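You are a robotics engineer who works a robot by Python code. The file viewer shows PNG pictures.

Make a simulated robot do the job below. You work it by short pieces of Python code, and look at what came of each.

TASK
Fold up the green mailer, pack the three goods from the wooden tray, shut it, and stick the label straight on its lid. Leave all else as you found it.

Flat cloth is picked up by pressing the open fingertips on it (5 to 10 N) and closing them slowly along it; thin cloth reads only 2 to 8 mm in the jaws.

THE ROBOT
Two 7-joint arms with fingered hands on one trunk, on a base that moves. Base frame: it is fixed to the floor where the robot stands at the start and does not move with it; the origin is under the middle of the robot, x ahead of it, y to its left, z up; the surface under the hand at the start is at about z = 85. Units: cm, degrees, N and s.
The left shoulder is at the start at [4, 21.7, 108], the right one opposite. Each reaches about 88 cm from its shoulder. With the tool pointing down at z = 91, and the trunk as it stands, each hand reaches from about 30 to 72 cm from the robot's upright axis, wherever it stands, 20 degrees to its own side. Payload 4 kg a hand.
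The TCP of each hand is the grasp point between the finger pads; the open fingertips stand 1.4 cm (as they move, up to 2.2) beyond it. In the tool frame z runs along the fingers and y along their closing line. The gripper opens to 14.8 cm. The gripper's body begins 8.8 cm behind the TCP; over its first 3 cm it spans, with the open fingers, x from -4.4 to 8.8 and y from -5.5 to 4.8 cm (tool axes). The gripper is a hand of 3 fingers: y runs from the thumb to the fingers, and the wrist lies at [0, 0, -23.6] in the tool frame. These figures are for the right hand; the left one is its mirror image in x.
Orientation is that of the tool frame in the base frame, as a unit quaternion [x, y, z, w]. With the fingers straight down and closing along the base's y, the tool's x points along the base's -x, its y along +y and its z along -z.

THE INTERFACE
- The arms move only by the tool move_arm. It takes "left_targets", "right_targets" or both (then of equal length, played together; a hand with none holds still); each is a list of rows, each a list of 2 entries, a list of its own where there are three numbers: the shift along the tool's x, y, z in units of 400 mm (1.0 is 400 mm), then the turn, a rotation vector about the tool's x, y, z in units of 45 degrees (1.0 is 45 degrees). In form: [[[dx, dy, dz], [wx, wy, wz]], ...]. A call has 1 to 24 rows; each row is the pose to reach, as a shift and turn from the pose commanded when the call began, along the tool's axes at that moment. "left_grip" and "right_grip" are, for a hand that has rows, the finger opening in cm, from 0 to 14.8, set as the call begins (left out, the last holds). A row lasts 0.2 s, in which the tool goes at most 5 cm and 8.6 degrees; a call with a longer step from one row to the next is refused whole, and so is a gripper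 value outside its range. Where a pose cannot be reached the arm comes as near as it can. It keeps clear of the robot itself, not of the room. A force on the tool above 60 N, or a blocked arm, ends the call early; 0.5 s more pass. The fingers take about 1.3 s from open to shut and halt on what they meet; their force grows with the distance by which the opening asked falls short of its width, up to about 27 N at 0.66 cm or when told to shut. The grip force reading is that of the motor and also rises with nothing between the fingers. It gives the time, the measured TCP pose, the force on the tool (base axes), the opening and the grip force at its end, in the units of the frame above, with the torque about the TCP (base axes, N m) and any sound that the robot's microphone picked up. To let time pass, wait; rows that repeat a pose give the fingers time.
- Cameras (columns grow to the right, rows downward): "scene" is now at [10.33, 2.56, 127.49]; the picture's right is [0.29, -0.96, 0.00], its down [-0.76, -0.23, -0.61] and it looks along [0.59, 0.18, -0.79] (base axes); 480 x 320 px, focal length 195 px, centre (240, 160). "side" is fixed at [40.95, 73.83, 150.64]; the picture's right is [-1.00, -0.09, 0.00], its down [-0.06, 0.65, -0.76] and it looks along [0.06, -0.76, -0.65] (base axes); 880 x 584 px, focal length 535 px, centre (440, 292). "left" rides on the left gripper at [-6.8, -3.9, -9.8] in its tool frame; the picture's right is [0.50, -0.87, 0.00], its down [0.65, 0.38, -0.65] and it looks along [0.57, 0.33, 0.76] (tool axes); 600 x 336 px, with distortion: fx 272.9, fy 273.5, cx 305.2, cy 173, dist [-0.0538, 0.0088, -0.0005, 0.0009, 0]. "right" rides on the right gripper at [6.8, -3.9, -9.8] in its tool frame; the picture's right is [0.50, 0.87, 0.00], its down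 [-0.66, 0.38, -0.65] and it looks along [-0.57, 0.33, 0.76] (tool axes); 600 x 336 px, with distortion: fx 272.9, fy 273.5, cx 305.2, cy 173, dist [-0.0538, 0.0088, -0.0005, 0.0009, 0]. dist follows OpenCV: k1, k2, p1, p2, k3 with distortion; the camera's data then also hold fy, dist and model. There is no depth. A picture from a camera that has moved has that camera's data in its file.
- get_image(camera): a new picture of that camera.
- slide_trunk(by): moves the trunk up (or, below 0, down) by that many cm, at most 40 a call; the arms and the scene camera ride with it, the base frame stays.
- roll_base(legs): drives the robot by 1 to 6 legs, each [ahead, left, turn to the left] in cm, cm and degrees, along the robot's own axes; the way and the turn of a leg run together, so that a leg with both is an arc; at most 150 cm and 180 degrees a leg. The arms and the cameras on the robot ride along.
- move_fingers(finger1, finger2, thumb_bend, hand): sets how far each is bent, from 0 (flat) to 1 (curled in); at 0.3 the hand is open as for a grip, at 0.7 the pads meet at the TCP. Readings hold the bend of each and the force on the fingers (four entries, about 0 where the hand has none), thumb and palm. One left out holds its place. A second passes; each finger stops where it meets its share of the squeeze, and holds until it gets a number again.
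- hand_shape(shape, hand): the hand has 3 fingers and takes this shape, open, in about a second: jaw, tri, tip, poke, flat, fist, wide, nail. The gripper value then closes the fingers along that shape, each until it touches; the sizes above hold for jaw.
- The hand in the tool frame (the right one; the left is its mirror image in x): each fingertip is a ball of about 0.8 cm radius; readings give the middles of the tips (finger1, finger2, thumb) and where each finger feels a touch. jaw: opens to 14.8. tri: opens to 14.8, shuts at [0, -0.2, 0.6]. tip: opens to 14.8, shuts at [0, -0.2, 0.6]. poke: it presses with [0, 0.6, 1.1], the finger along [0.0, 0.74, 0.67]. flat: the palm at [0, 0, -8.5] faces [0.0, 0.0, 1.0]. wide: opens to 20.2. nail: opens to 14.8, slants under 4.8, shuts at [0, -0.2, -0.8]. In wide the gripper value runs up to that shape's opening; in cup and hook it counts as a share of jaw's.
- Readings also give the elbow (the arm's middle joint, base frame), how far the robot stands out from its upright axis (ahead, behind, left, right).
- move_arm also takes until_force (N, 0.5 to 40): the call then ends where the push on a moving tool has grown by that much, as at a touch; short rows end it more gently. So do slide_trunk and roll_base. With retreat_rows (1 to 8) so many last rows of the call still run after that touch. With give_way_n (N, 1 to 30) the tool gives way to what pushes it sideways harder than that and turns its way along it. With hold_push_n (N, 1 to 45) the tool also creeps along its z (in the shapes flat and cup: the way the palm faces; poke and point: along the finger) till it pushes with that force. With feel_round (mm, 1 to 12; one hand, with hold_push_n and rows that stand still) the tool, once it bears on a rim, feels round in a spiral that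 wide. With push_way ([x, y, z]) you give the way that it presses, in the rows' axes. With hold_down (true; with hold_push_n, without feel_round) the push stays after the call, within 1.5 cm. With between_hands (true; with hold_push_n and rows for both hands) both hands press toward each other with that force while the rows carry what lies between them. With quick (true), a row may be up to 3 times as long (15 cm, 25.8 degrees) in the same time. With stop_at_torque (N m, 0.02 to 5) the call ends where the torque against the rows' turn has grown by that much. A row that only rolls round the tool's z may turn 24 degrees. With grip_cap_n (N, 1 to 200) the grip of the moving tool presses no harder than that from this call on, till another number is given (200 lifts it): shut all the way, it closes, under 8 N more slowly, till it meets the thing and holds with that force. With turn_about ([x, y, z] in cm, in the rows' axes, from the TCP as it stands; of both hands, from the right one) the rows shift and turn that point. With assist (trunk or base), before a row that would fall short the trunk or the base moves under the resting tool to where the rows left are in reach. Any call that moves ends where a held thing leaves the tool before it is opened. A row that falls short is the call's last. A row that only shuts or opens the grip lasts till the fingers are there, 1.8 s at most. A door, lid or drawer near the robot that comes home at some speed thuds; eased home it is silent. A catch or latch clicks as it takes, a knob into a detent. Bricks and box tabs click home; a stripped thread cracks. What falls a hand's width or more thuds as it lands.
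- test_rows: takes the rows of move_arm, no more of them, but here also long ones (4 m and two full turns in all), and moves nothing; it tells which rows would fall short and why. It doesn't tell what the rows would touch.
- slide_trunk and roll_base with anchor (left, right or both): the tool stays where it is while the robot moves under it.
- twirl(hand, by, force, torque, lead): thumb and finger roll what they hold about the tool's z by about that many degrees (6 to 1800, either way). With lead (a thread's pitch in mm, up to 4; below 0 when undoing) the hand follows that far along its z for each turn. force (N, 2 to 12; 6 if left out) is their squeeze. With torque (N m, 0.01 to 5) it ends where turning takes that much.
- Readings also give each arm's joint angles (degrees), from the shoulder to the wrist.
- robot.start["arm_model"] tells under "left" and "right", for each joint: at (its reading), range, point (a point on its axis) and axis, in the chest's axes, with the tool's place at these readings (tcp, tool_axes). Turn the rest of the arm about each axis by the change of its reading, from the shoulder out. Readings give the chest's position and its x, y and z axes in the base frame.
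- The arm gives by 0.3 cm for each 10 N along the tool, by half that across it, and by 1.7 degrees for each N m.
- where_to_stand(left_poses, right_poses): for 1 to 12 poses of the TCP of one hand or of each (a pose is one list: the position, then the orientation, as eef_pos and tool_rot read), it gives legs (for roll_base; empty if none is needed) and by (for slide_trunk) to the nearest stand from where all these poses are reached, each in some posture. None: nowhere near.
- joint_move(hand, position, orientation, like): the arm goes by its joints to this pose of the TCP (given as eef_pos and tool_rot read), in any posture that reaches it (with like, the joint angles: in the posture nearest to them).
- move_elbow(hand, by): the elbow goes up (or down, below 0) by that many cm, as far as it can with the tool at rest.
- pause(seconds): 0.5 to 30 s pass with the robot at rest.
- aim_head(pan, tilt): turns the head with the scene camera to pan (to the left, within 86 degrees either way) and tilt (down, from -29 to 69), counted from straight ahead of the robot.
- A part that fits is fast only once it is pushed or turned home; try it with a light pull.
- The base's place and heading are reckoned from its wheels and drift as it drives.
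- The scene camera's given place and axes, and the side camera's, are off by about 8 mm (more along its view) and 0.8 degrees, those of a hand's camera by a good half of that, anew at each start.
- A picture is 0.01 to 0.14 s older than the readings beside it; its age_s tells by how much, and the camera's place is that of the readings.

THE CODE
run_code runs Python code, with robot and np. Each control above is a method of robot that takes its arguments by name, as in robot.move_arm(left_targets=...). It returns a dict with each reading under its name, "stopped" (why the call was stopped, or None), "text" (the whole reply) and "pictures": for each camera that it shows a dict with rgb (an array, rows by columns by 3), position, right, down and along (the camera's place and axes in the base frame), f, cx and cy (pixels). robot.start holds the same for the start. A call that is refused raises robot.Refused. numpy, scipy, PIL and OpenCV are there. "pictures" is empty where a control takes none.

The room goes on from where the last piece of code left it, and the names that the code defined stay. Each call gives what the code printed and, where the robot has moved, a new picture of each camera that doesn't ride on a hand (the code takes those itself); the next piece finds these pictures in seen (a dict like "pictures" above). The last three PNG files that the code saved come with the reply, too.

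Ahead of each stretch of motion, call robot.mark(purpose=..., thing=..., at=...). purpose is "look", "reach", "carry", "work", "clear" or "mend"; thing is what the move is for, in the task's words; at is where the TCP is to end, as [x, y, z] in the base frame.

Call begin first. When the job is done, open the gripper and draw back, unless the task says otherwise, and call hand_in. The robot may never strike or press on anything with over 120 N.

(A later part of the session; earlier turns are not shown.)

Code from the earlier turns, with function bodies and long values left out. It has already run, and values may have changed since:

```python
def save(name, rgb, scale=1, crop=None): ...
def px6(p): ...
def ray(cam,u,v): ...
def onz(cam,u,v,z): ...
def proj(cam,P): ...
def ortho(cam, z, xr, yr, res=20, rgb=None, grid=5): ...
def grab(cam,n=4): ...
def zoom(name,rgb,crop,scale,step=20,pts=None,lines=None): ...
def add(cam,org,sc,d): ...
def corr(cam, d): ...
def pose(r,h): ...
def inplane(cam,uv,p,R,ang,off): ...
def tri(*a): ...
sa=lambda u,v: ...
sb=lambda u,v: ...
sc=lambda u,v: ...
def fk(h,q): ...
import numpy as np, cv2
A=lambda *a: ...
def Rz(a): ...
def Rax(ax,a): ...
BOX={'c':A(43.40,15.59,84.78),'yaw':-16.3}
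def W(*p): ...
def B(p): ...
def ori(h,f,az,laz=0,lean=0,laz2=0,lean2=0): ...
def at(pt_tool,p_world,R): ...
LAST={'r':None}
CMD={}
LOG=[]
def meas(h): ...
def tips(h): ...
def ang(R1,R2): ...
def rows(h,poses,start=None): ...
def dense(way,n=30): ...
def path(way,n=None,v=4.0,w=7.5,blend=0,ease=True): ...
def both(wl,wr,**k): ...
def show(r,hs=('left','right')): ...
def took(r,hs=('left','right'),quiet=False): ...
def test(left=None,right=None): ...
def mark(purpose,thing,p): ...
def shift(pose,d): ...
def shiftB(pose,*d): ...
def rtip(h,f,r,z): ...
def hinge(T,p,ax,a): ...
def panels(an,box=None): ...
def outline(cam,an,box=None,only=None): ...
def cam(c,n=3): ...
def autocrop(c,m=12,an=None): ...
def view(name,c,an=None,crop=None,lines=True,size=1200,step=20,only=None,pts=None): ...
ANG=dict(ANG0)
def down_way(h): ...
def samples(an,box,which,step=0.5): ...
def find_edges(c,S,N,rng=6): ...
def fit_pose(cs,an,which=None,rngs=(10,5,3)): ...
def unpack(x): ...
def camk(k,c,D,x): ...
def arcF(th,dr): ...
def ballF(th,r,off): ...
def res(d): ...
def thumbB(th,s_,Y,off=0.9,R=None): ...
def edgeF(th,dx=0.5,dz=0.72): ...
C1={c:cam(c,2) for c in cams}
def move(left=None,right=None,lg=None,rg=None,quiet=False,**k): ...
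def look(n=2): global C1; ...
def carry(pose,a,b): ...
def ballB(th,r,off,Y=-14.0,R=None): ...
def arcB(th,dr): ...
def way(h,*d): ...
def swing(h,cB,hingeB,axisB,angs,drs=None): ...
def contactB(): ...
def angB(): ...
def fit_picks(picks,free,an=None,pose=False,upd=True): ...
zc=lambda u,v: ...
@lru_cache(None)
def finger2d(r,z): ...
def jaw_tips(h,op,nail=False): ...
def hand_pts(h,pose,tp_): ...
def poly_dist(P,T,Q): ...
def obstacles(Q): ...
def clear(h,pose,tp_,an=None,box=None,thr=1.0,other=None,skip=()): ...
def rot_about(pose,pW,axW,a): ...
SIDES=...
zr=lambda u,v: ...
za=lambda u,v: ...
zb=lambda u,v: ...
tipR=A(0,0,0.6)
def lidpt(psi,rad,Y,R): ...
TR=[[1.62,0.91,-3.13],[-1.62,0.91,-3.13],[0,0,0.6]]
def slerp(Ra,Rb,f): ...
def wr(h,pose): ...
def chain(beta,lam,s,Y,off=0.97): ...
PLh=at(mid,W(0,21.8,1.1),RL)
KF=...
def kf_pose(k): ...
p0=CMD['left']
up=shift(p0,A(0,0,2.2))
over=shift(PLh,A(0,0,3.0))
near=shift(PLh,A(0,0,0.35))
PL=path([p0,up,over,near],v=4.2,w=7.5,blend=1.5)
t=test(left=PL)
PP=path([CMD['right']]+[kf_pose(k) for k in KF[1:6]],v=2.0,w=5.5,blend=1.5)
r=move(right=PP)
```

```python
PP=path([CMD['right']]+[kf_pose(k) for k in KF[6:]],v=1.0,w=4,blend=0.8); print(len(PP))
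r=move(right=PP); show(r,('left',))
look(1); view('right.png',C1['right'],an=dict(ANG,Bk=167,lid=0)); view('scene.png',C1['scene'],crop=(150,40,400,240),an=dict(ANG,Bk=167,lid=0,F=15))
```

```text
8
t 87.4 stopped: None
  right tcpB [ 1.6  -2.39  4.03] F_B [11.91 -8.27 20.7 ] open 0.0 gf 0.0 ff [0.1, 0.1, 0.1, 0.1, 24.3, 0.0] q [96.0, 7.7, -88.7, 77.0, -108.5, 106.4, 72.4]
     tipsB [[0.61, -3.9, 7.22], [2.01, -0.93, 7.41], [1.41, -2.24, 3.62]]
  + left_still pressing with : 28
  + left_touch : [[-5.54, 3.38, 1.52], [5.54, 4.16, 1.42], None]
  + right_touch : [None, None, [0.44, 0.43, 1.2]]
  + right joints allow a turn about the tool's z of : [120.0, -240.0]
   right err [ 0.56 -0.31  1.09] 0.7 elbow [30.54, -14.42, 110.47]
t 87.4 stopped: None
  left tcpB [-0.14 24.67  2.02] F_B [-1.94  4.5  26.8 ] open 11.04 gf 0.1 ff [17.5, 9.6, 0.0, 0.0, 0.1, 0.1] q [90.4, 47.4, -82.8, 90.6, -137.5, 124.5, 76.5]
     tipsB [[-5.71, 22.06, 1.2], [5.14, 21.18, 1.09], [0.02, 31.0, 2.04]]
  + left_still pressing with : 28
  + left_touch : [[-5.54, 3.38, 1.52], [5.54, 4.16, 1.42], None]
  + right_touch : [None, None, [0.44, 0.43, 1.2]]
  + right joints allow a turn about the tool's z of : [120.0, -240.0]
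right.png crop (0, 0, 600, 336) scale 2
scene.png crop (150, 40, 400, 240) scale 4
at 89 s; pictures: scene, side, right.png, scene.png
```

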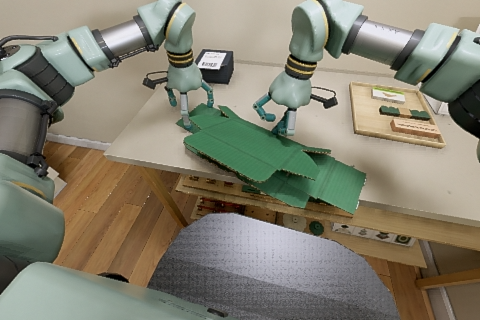

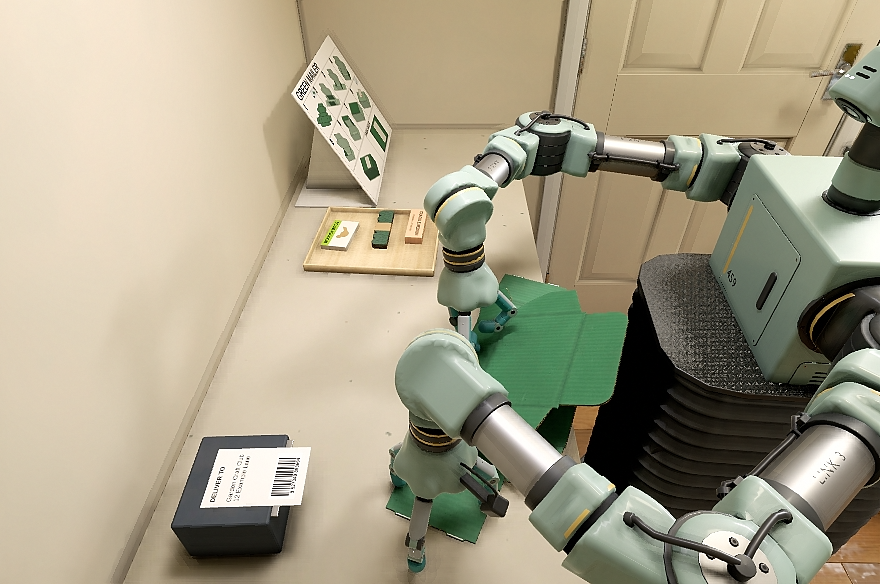

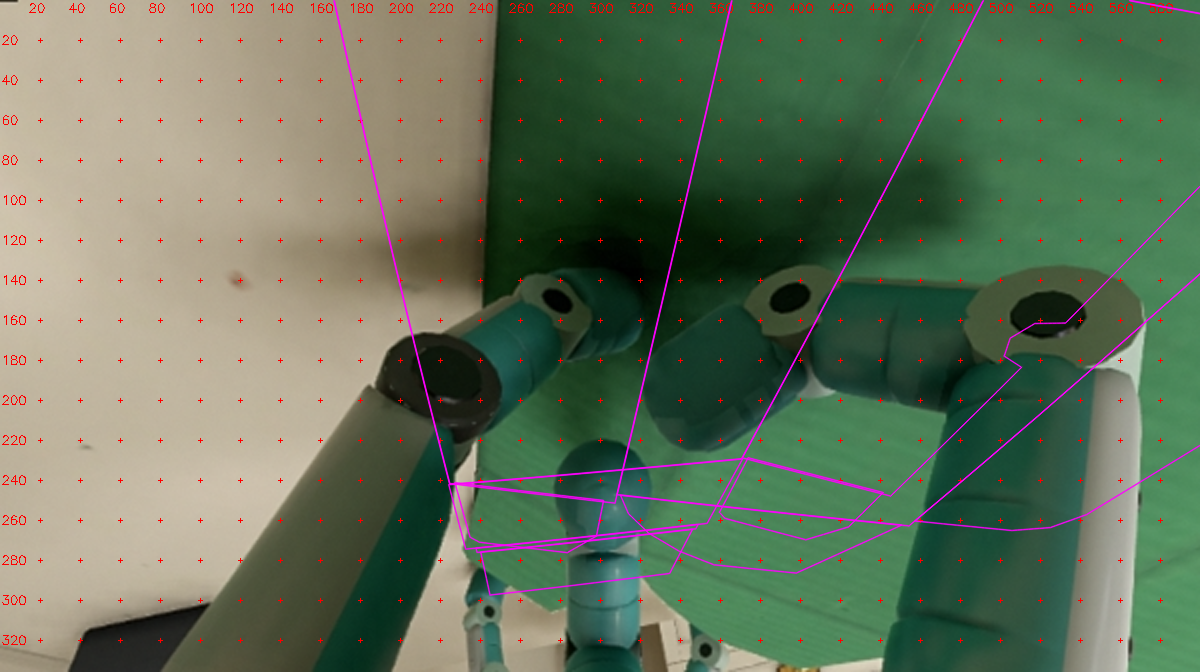

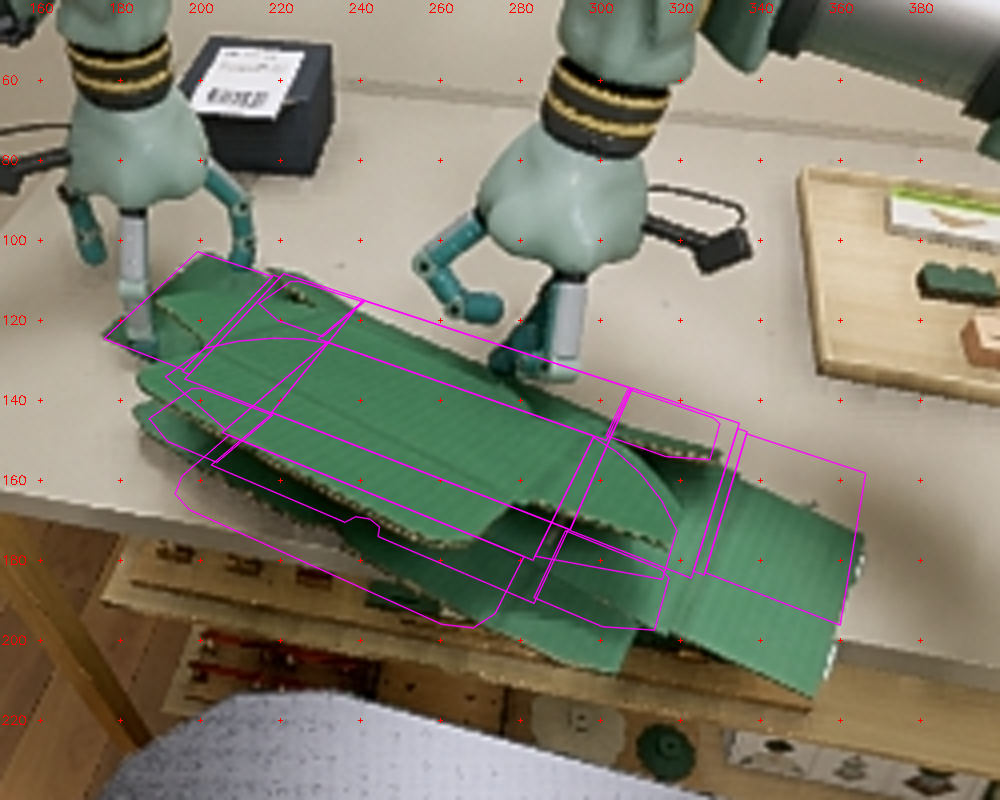

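```python
look(2)
view('side.png',C1['side'],crop=(380,250,660,560),lines=False); view('scene.png',C1['scene'],crop=(170,90,380,230),lines=False,step=10); view('left.png',C1['left'],lines=False)
```

```text
side.png crop (380, 250, 660, 560) scale 3
scene.png crop (170, 90, 380, 230) scale 5
left.png crop (0, 0, 600, 336) scale 2
at 90 s; pictures: side.png, scene.png, left.png
```

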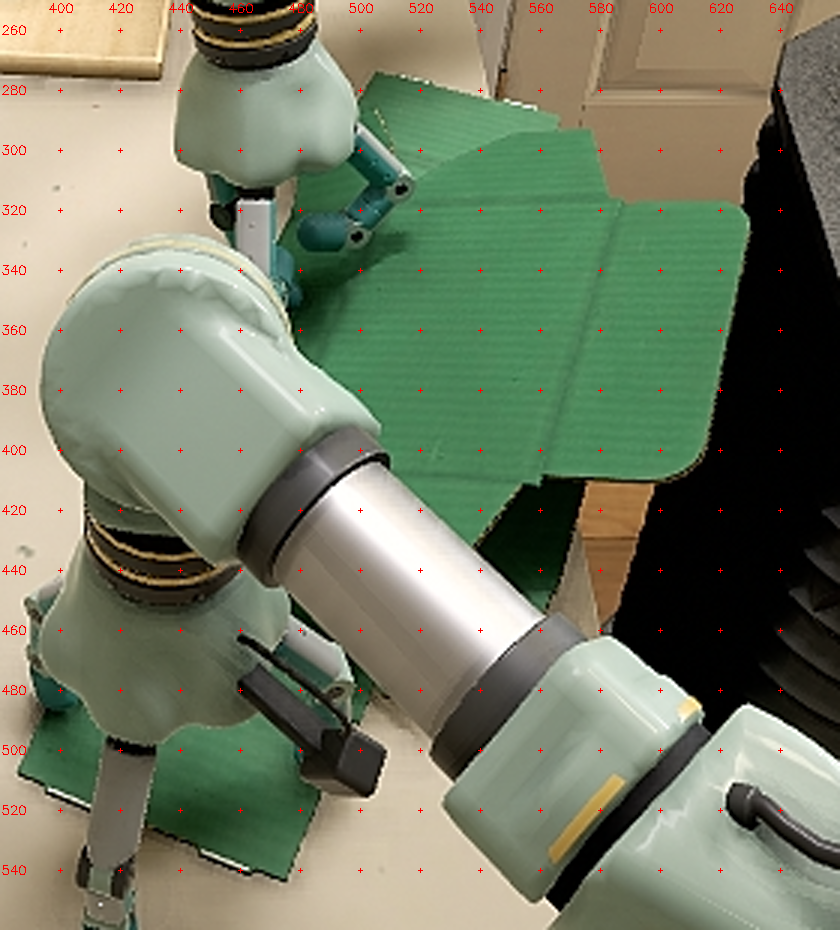

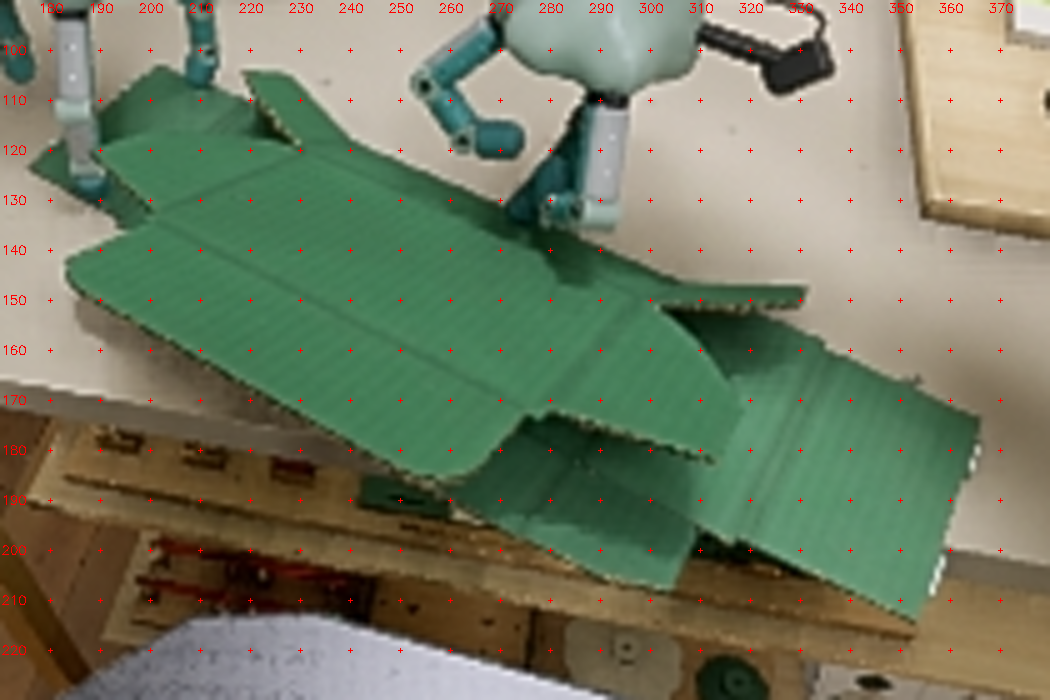

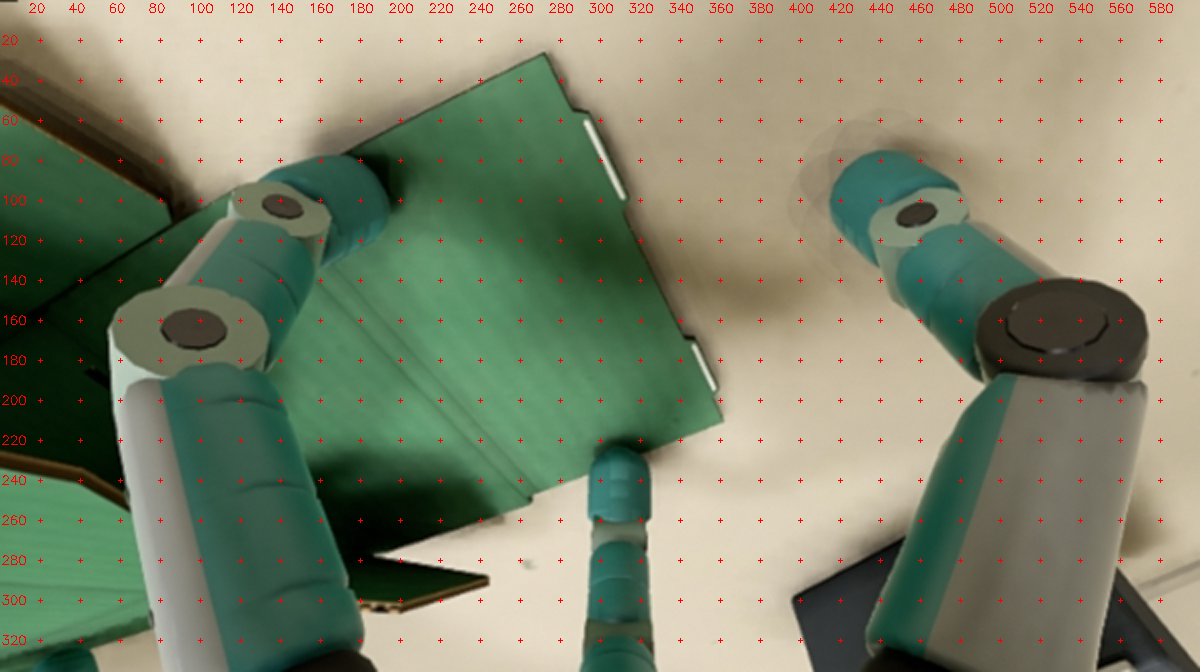

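```python
ANG.update(Bk=135,lid=15)
picks=[('left','iL',3,(272,27)),('left','iL',2,(361,211)),('scene','iR',2,(366,173.5)),('scene','iR',3,(353.5,214)),('side','iR',2,(505,274)),('side','iR',3,(566,288)),('side','iL',2,(386,508)),('side','iL',3,(476,543)),
 ('scene','lid',2,(277,173)),('scene','lid',1,(202,133)),('side','lid',2,(585,316)),('side','lid',1,(560,410)),('scene','lid',3,(300,151)),('scene','lid',0,(230,119)),('scene','dR',5,(313,182)),('side','dR',5,(577,293)),('scene','eFR',4,(304.5,208))]
fit_picks(picks[:-1],['Bk','lid','dR'],pose=True)
view('scene.png',C1['scene'],crop=(170,90,380,230),step=10); view('left.png',C1['left'])
print(B(tips('right')))
```

```text
{'Bk': np.float64(146.2), 'lid': np.float64(13.2), 'dR': np.float64(2.5)} {'c': array([36.92, 16.79, 85.  ]), 'yaw': np.float64(-17.413656433184855)} [ 1.5 -1.8  1.7  0.9  1.5  0.3  1.2  0.1 -0.2 -0.8  0.1 -0.1  0.4 -2.4  0.2 -1.7  2.1  0.5 -1.4  1.1  1.4 -0.9 -1.2 -0.  -0.8 -1.9  2.4  1.   1.5  1.2  0.
 -0.2]
scene.png crop (170, 90, 380, 230) scale 5
left.png crop (0, 0, 600, 336) scale 2
[[ 3.3  -3.22  7.22]
 [ 4.39 -0.13  7.41]
 [ 3.93 -1.49  3.62]]
at 90 s; pictures: scene.png, left.png
```

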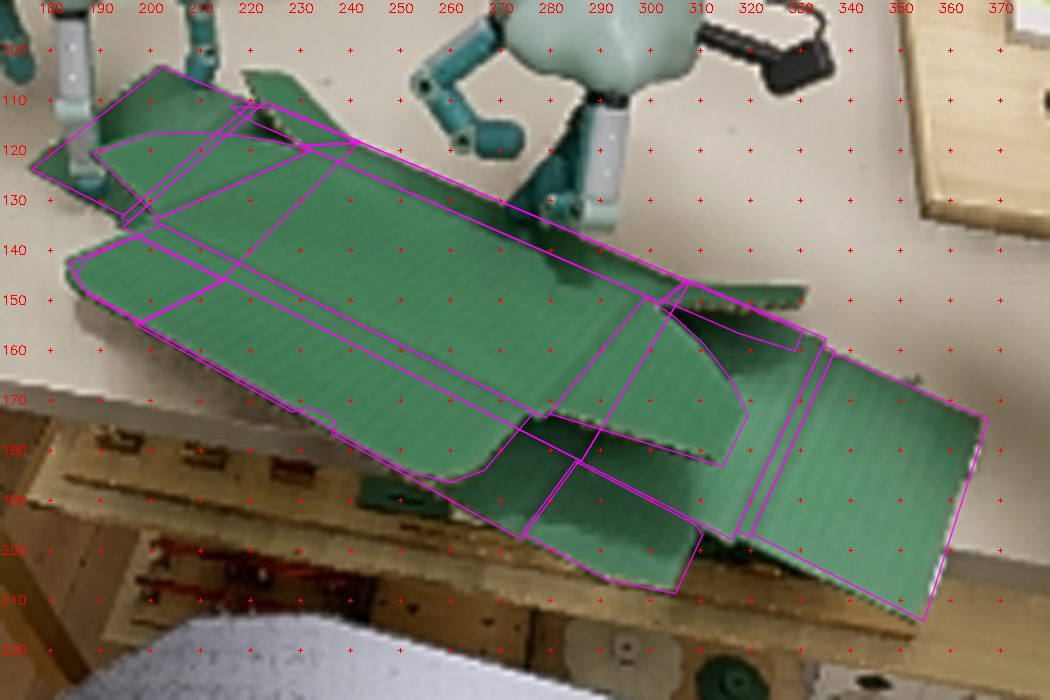

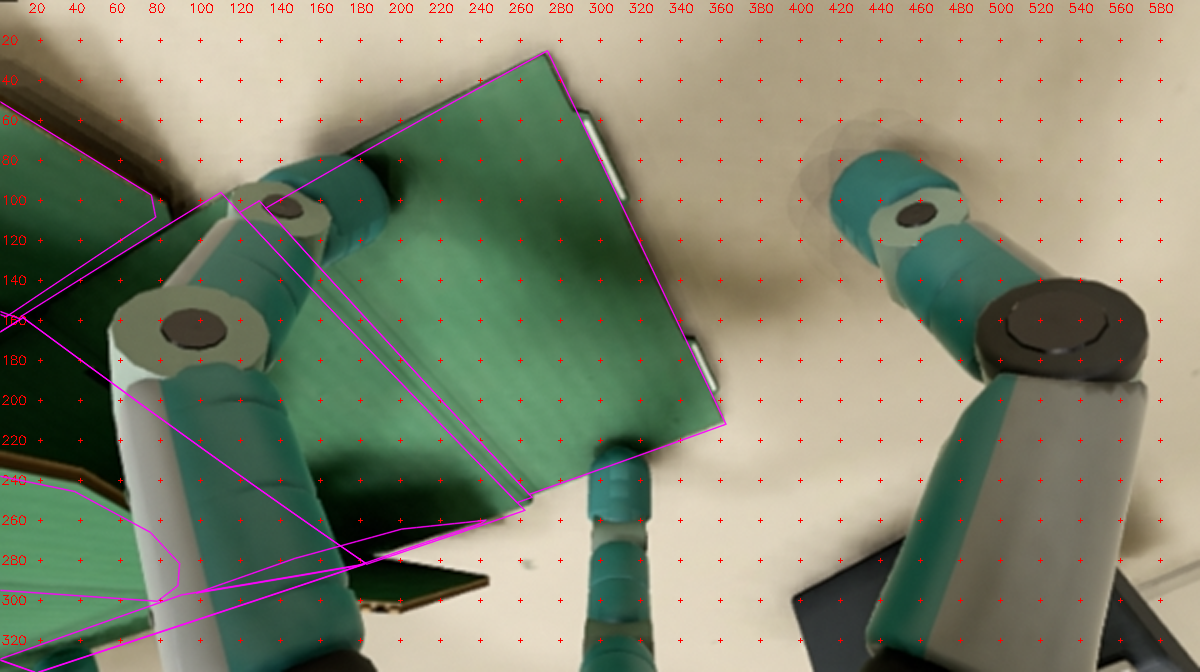

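```python
CMD['right']=PP[-1]
for l in LOG[-8:]: print(l['t'],l['right_finger forces'])
Rn=PP[-1][1]
P1=at(tipR,W(chain(138,13,5.2,-1.6)),Rn)
print(B(CMD['right'][0]),B(P1[0]))
mark('clear','green mailer',P1[0])
r=move(right=path([CMD['right'],P1],n=3)); 
for i in range(2):
    r=took(robot.pause(seconds=1.5),quiet=True); print(r['t'],r['right_finger forces'],np.array(r['right_ft_force'])@Rz(BOX['yaw']),B(tips('right'))[2])
look(1); view('scene.png',C1['scene'],crop=(170,90,380,230),step=10,an=dict(ANG,Bk=138))
```

```text
74.0 [0.1, 0.1, 0.0, 0.0, 1.3, 0.0]
75.7 [0.1, 0.0, 0.1, 0.0, 1.6, 0.0]
77.7 [0.0, 0.0, 0.1, 0.0, 0.1, 0.0]
78.6 [0.0, 0.1, 0.0, 0.0, 0.1, 0.1]
80.4 [0.1, 0.1, 0.0, 0.1, 0.2, 0.0]
81.9 [0.1, 0.0, 0.1, 0.0, 0.1, 0.0]
85.1 [0.1, 0.1, 0.0, 0.1, 4.6, 0.0]
87.4 [0.1, 0.1, 0.1, 0.1, 24.3, 0.0]
[ 3.55 -1.36  2.94] [ 3.69 -1.66  4.91]
t 91.4 stopped: None
  right tcpB [ 3.72 -1.74  4.98] F_B [2.03 0.22 1.2 ] open 0.0 gf 0.1 ff [0.1, 0.0, 0.0, 0.0, 2.1, 0.1] q [97.1, 7.6, -88.5, 77.0, -107.5, 107.4, 72.1]
     tipsB [[2.91, -3.34, 8.18], [3.99, -0.24, 8.36], [4.33, -1.88, 3.72]]
  + left_still pressing with : 28
  + left_touch : [[-5.75, 4.04, 1.41], [5.46, 3.71, 1.4], None]
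  + right_touch : [None, None, [0.55, -0.88, 2.04]]
  + right joints allow a turn about the tool's z of : [120.0, -240.0]
   right err [ 0.02 -0.08  0.07] 0.3 elbow [30.6, -14.25, 111.09]
93.0 [0.1, 0.0, 0.1, 0.0, 1.6, 0.1] [0.26 0.19 0.9 ] [ 3.41 -1.68  4.55]
94.5 [0.0, 0.0, 0.0, 0.0, 1.6, 0.1] [0.49 1.1  1.9 ] [ 3.61 -1.73  4.38]
scene.png crop (170, 90, 380, 230) scale 5
at 95 s; pictures: scene, side, scene.png
```

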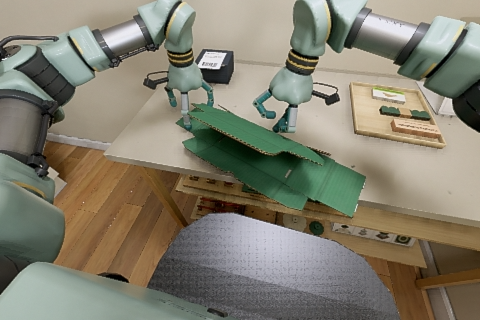

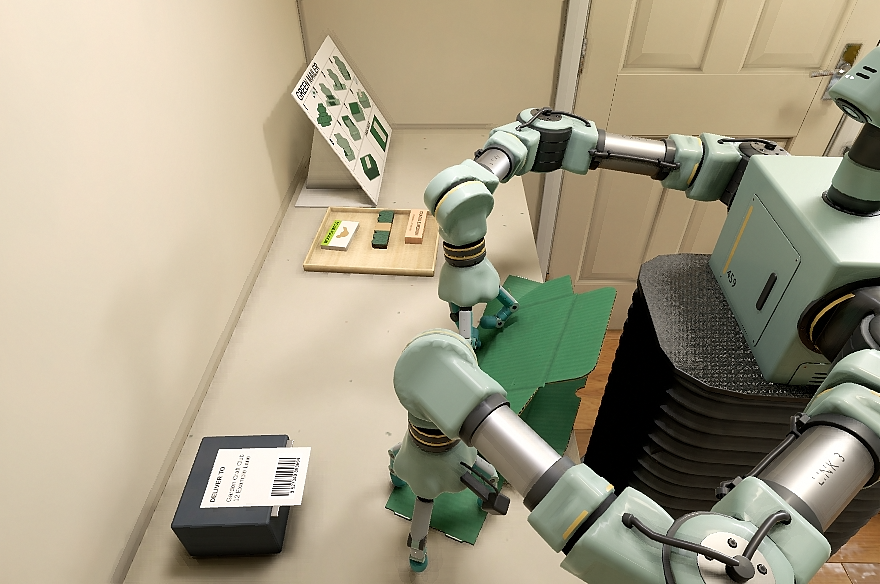

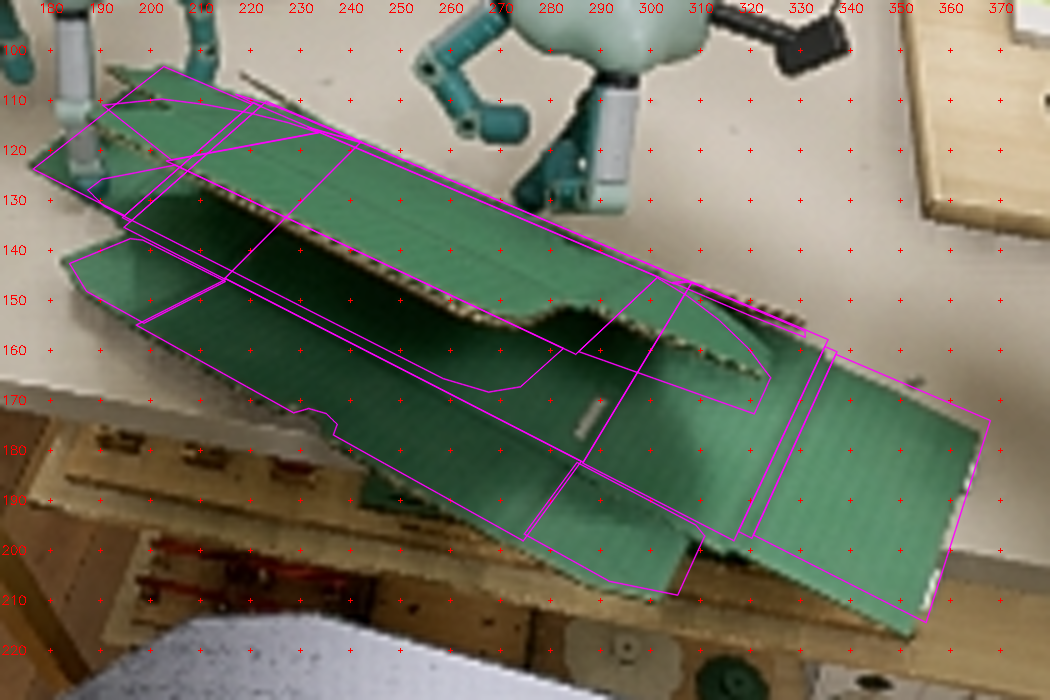

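```python
OL=hand_pts('left',meas('left'),LAST['r']['left_fingertips'])
KB=[(120,13,5.4,-3,(-26,-33,22)),(100,13,5.6,-4.5,(-28,-32,33)),(82,13,5.8,-6,(-32,-36,42)),(70,13,6,-7,(-34,-40,46))]
for k in KB:
    P=kf_pose(k); an=dict(ANG,Bk=k[0],lid=k[1])
    print(k[0],B(P[0]).round(1),'wr %.1f'%wr('right',P),clear('right',P,TR,an,thr=0.8,other=OL))
PP=path([CMD['right']]+[kf_pose(k) for k in KB[:3]],v=1.5,w=5.5,blend=0.8); print(len(PP))
t=test(right=PP)
if 'short' not in t['text']:
    mark('clear','green mailer',PP[-1][0]); r=move(right=PP)
    look(2); view('right.png',C1['right'],an=dict(ANG,Bk=85)); view('scene.png',C1['scene'],crop=(150,10,400,230),an=dict(ANG,Bk=85))
```

```text
120 [ 5.1 -3.1  5.8] wr 55.8 f2_tip/Bk -0.1 f0_dist/lid 0.3 f2_dist/Bk 0.4 f0_mid/lid 0.4
100 [ 7.1 -4.7  6.3] wr 58.2 f0_mid/lid -0.7 f0_mid/dR -0.7 f0_dist/lid -0.5 f2_tip/Bk -0.0 f2_dist/Bk 0.4 f0_prox/lid 0.6 f0_prox/dR 0.6
82 [ 8.9 -6.2  6.2] wr 59.5 f0_prox/dR -1.0 f0_dist/lid -0.9 f0_mid/dR -0.4 f0_mid/lid -0.4 f0_dist/dR -0.3 f2_tip/Bk 0.0 f2_dist/Bk 0.4 f0_tip/lid 0.5 f0_prox/lid 0.7 f0_dist/Bk 0.8
70 [10.1 -7.3  5.8] wr 59.6 f0_prox/dR -1.0 f0_dist/dR -0.9 f0_dist/lid -0.7 f0_tip/lid -0.1 f0_tip/dR -0.1 f2_tip/Bk 0.0 f0_mid/dR 0.3 f2_dist/Bk 0.5 f0_dist/Bk 0.6 f2_tip/lid 0.7
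8
every row is in reach
right fingertips at the last pose, as now bent (base frame): [[43.3, 5.9, 94.1], [45.8, 8.0, 94.3], [43.6, 8.4, 90.7]]
t 97.7 stopped: None
  right tcpB [ 9.15 -6.22  6.16] F_B [-0.38 -0.12  0.1 ] open 0.0 gf 0.2 ff [0.1, 0.0, 0.0, 0.1, 0.0, 0.0] q [88.4, 16.7, -80.4, 58.2, -91.5, 112.8, 56.8]
     tipsB [[9.44, -8.51, 9.03], [11.2, -5.76, 9.21], [8.86, -5.96, 5.63]]
  + left_still pressing with : 28
  + left_touch : [[-5.35, 3.51, 1.46], [5.5, 3.8, 1.37], None]
  + right joints allow a turn about the tool's z of : [110.0, -220.0]
   right err [ 0.25  0.02 -0.01] 0.1 elbow [30.29, -20.1, 105.78]
right.png crop (0, 0, 600, 336) scale 2
scene.png crop (150, 10, 400, 230) scale 4
at 98 s; pictures: scene, side, right.png, scene.png
```

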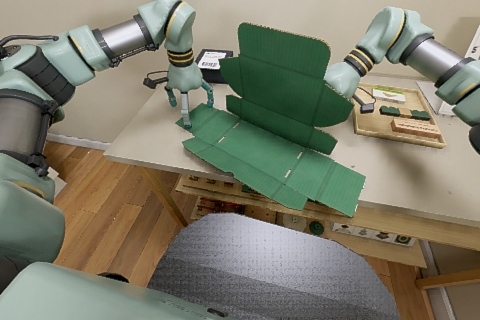

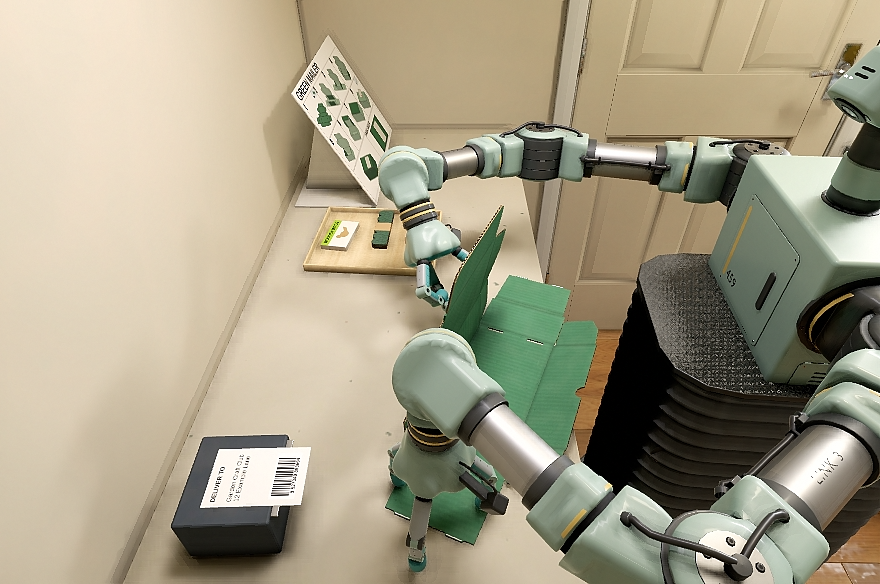

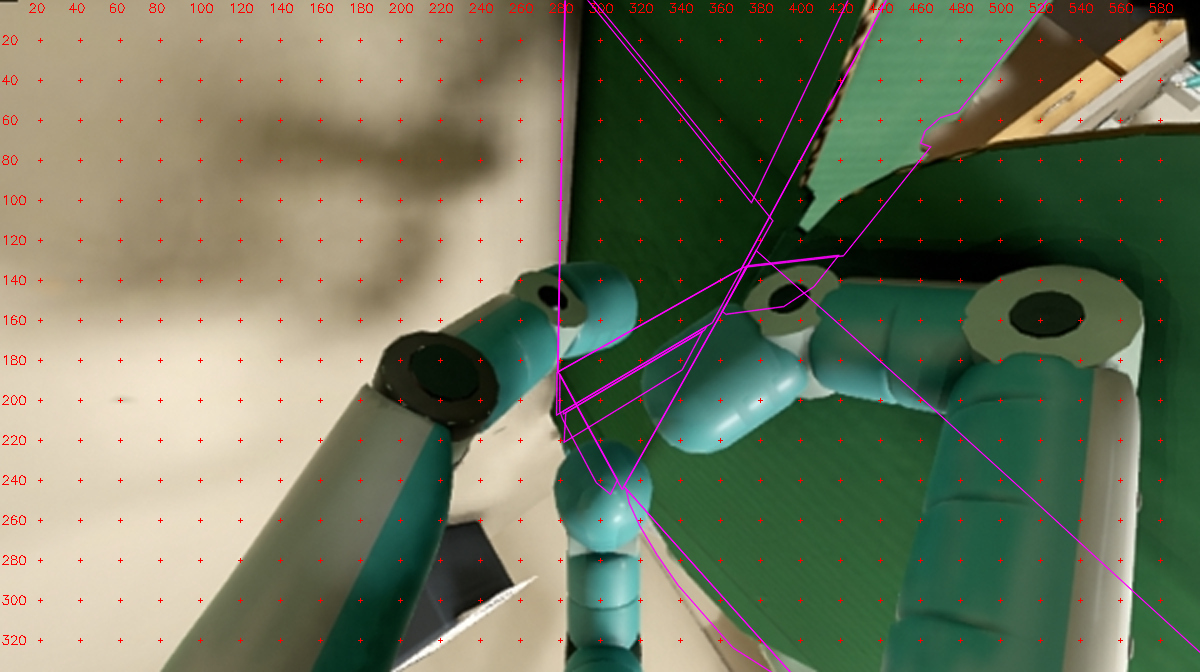

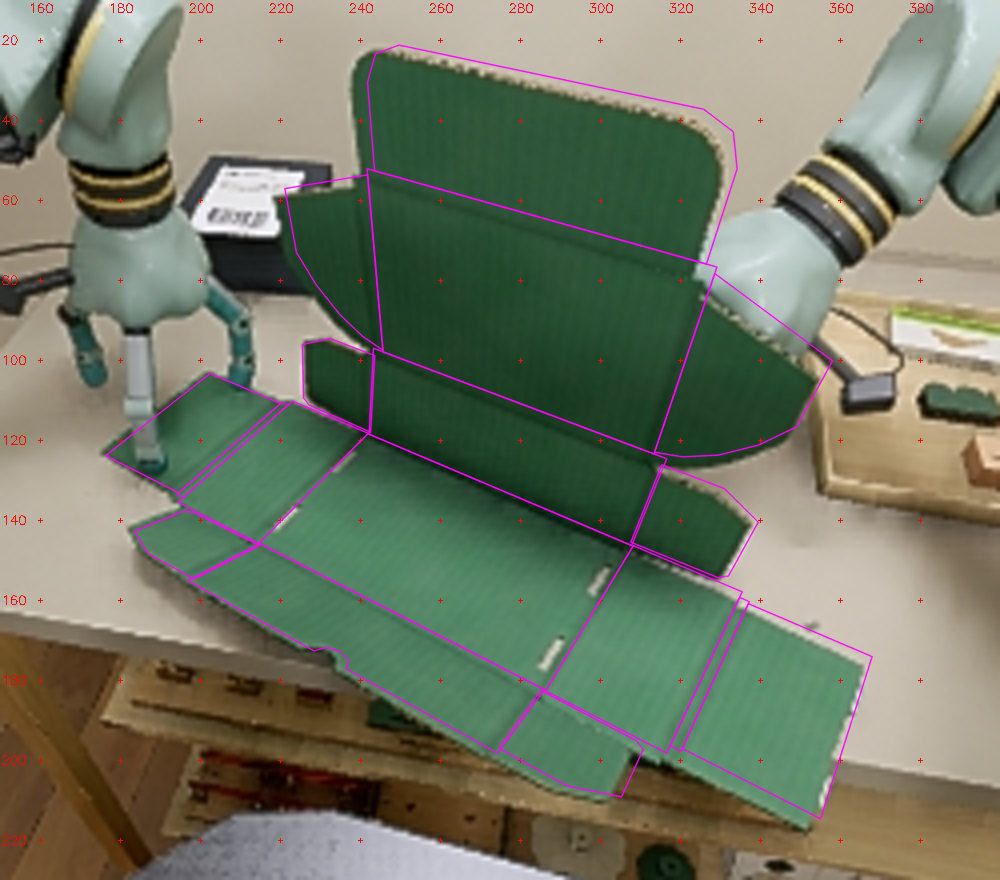

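```python
ANG.update(Bk=87,lid=13)
b=fit_pose([C1['side'],C1['scene'],C1['left']],ANG,which=SIDES); BOX.update(b)
view('side.png',C1['side'],crop=(380,190,620,450),lines=False); view('scene.png',C1['scene'],crop=(200,10,380,170),lines=False,step=10); view('left.png',C1['left'])
print(LAST['r']['right_finger forces'],LAST['r']['right_ft_force'])
```

```text
fit [ 36.53  17.1  -18.68] n [74, 77, 37] rms 1.01
side.png crop (380, 190, 620, 450) scale 4
scene.png crop (200, 10, 380, 170) scale 6
left.png crop (0, 0, 600, 336) scale 2
[0.1, 0.0, 0.0, 0.1, 0.0, 0.0] [-0.4, 0.0, 0.1]
at 98 s; pictures: side.png, scene.png, left.png
```

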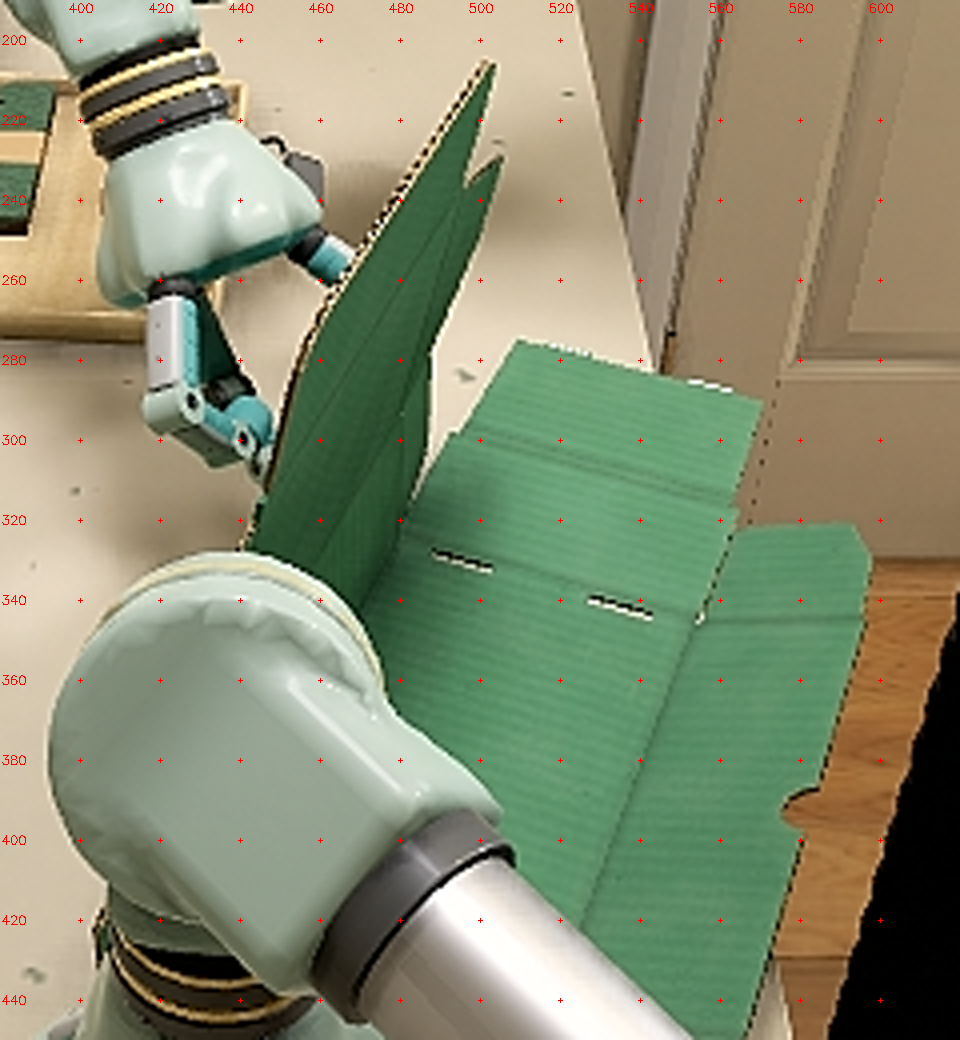

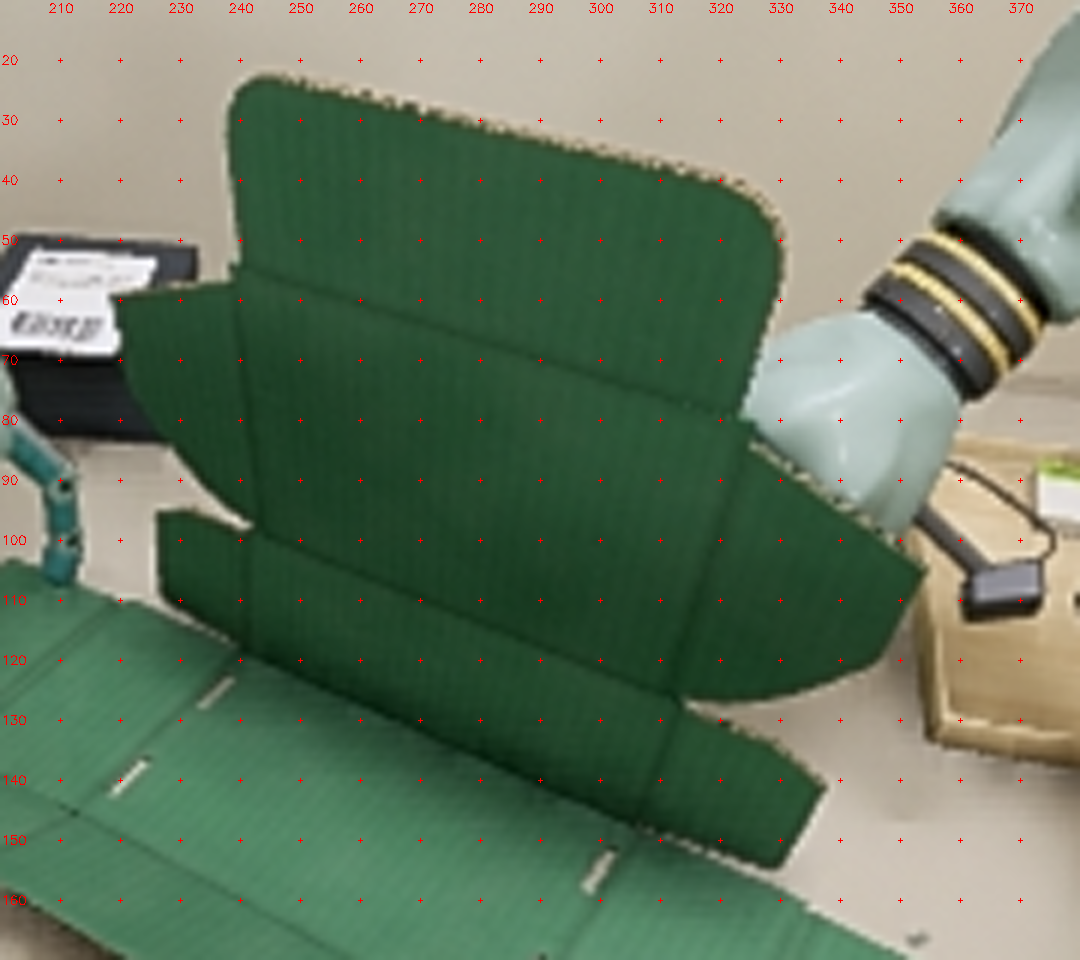

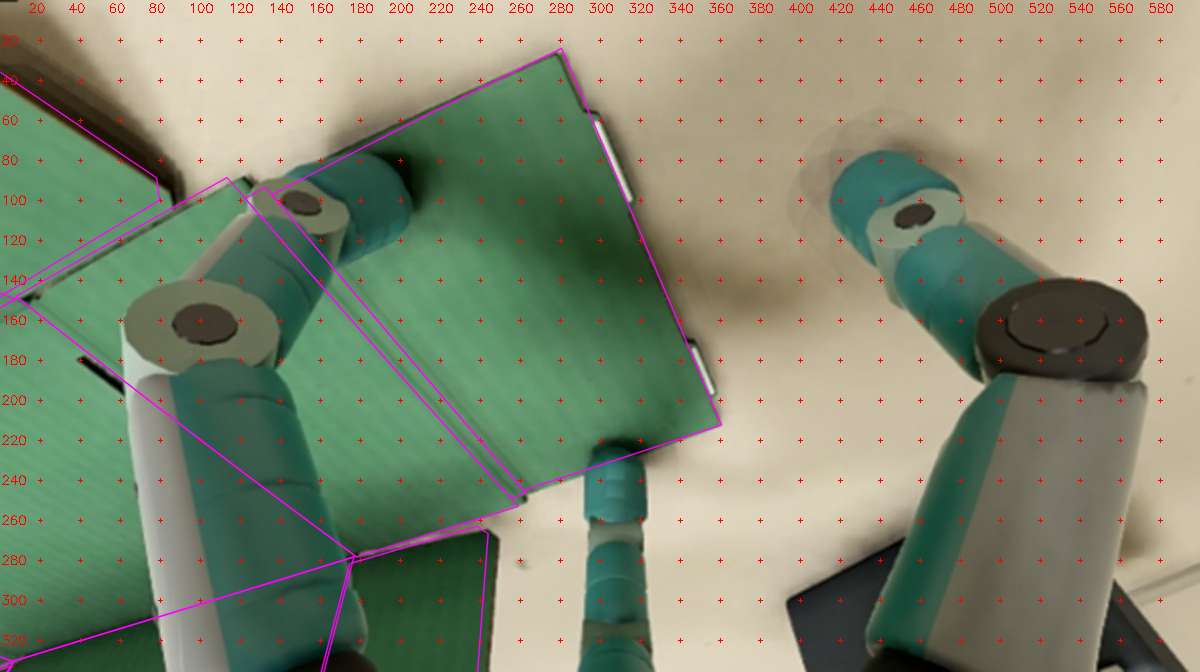

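```python
picks=[('scene','lid',2,(325,80.5)),('scene','lid',1,(238.3,54.5)),('scene','Bk',2,(314,128)),('scene','Bk',1,(242,98)),('scene','dR',5,(353.5,105.5)),('scene','dL',5,(218.3,59.5)),('side','dR',5,(505,229)),('side','lid',2,(497,236)),('scene','eBR',4,(337.3,141)),('scene','eBL',4,(226,95.5)),('left','eBL',1,(246,266))]
fit_picks(picks[:-1],['Bk','lid','dR','dL','eBR','eBL'])
print(clear('right',meas('right'),LAST['r']['right_fingertips'],thr=1.2))
view('side.png',C1['side'],crop=(380,190,620,450)); view('right.png',C1['right'])
```

```text
{'Bk': np.float64(88.5), 'lid': np.float64(12.1), 'dR': np.float64(2.8), 'dL': np.float64(1.3), 'eBR': np.float64(9.2), 'eBL': np.float64(11.8)}  [ 0.6  0.4 -0.  -0.1  0.8 -0.8 -0.1  0.1  1.6 -0.4 -0.3 -0.3  2.7 -1.4  0.4 -2.3 -9.1 -4.6  3.8  1.3]
f0_mid/dR 0.0 f0_mid/lid 0.4 f0_dist/lid 0.5 f0_dist/dR 0.6 f0_dist/Bk 1.2
side.png crop (380, 190, 620, 450) scale 4
right.png crop (0, 0, 600, 336) scale 2
at 98 s; pictures: side.png, right.png
```

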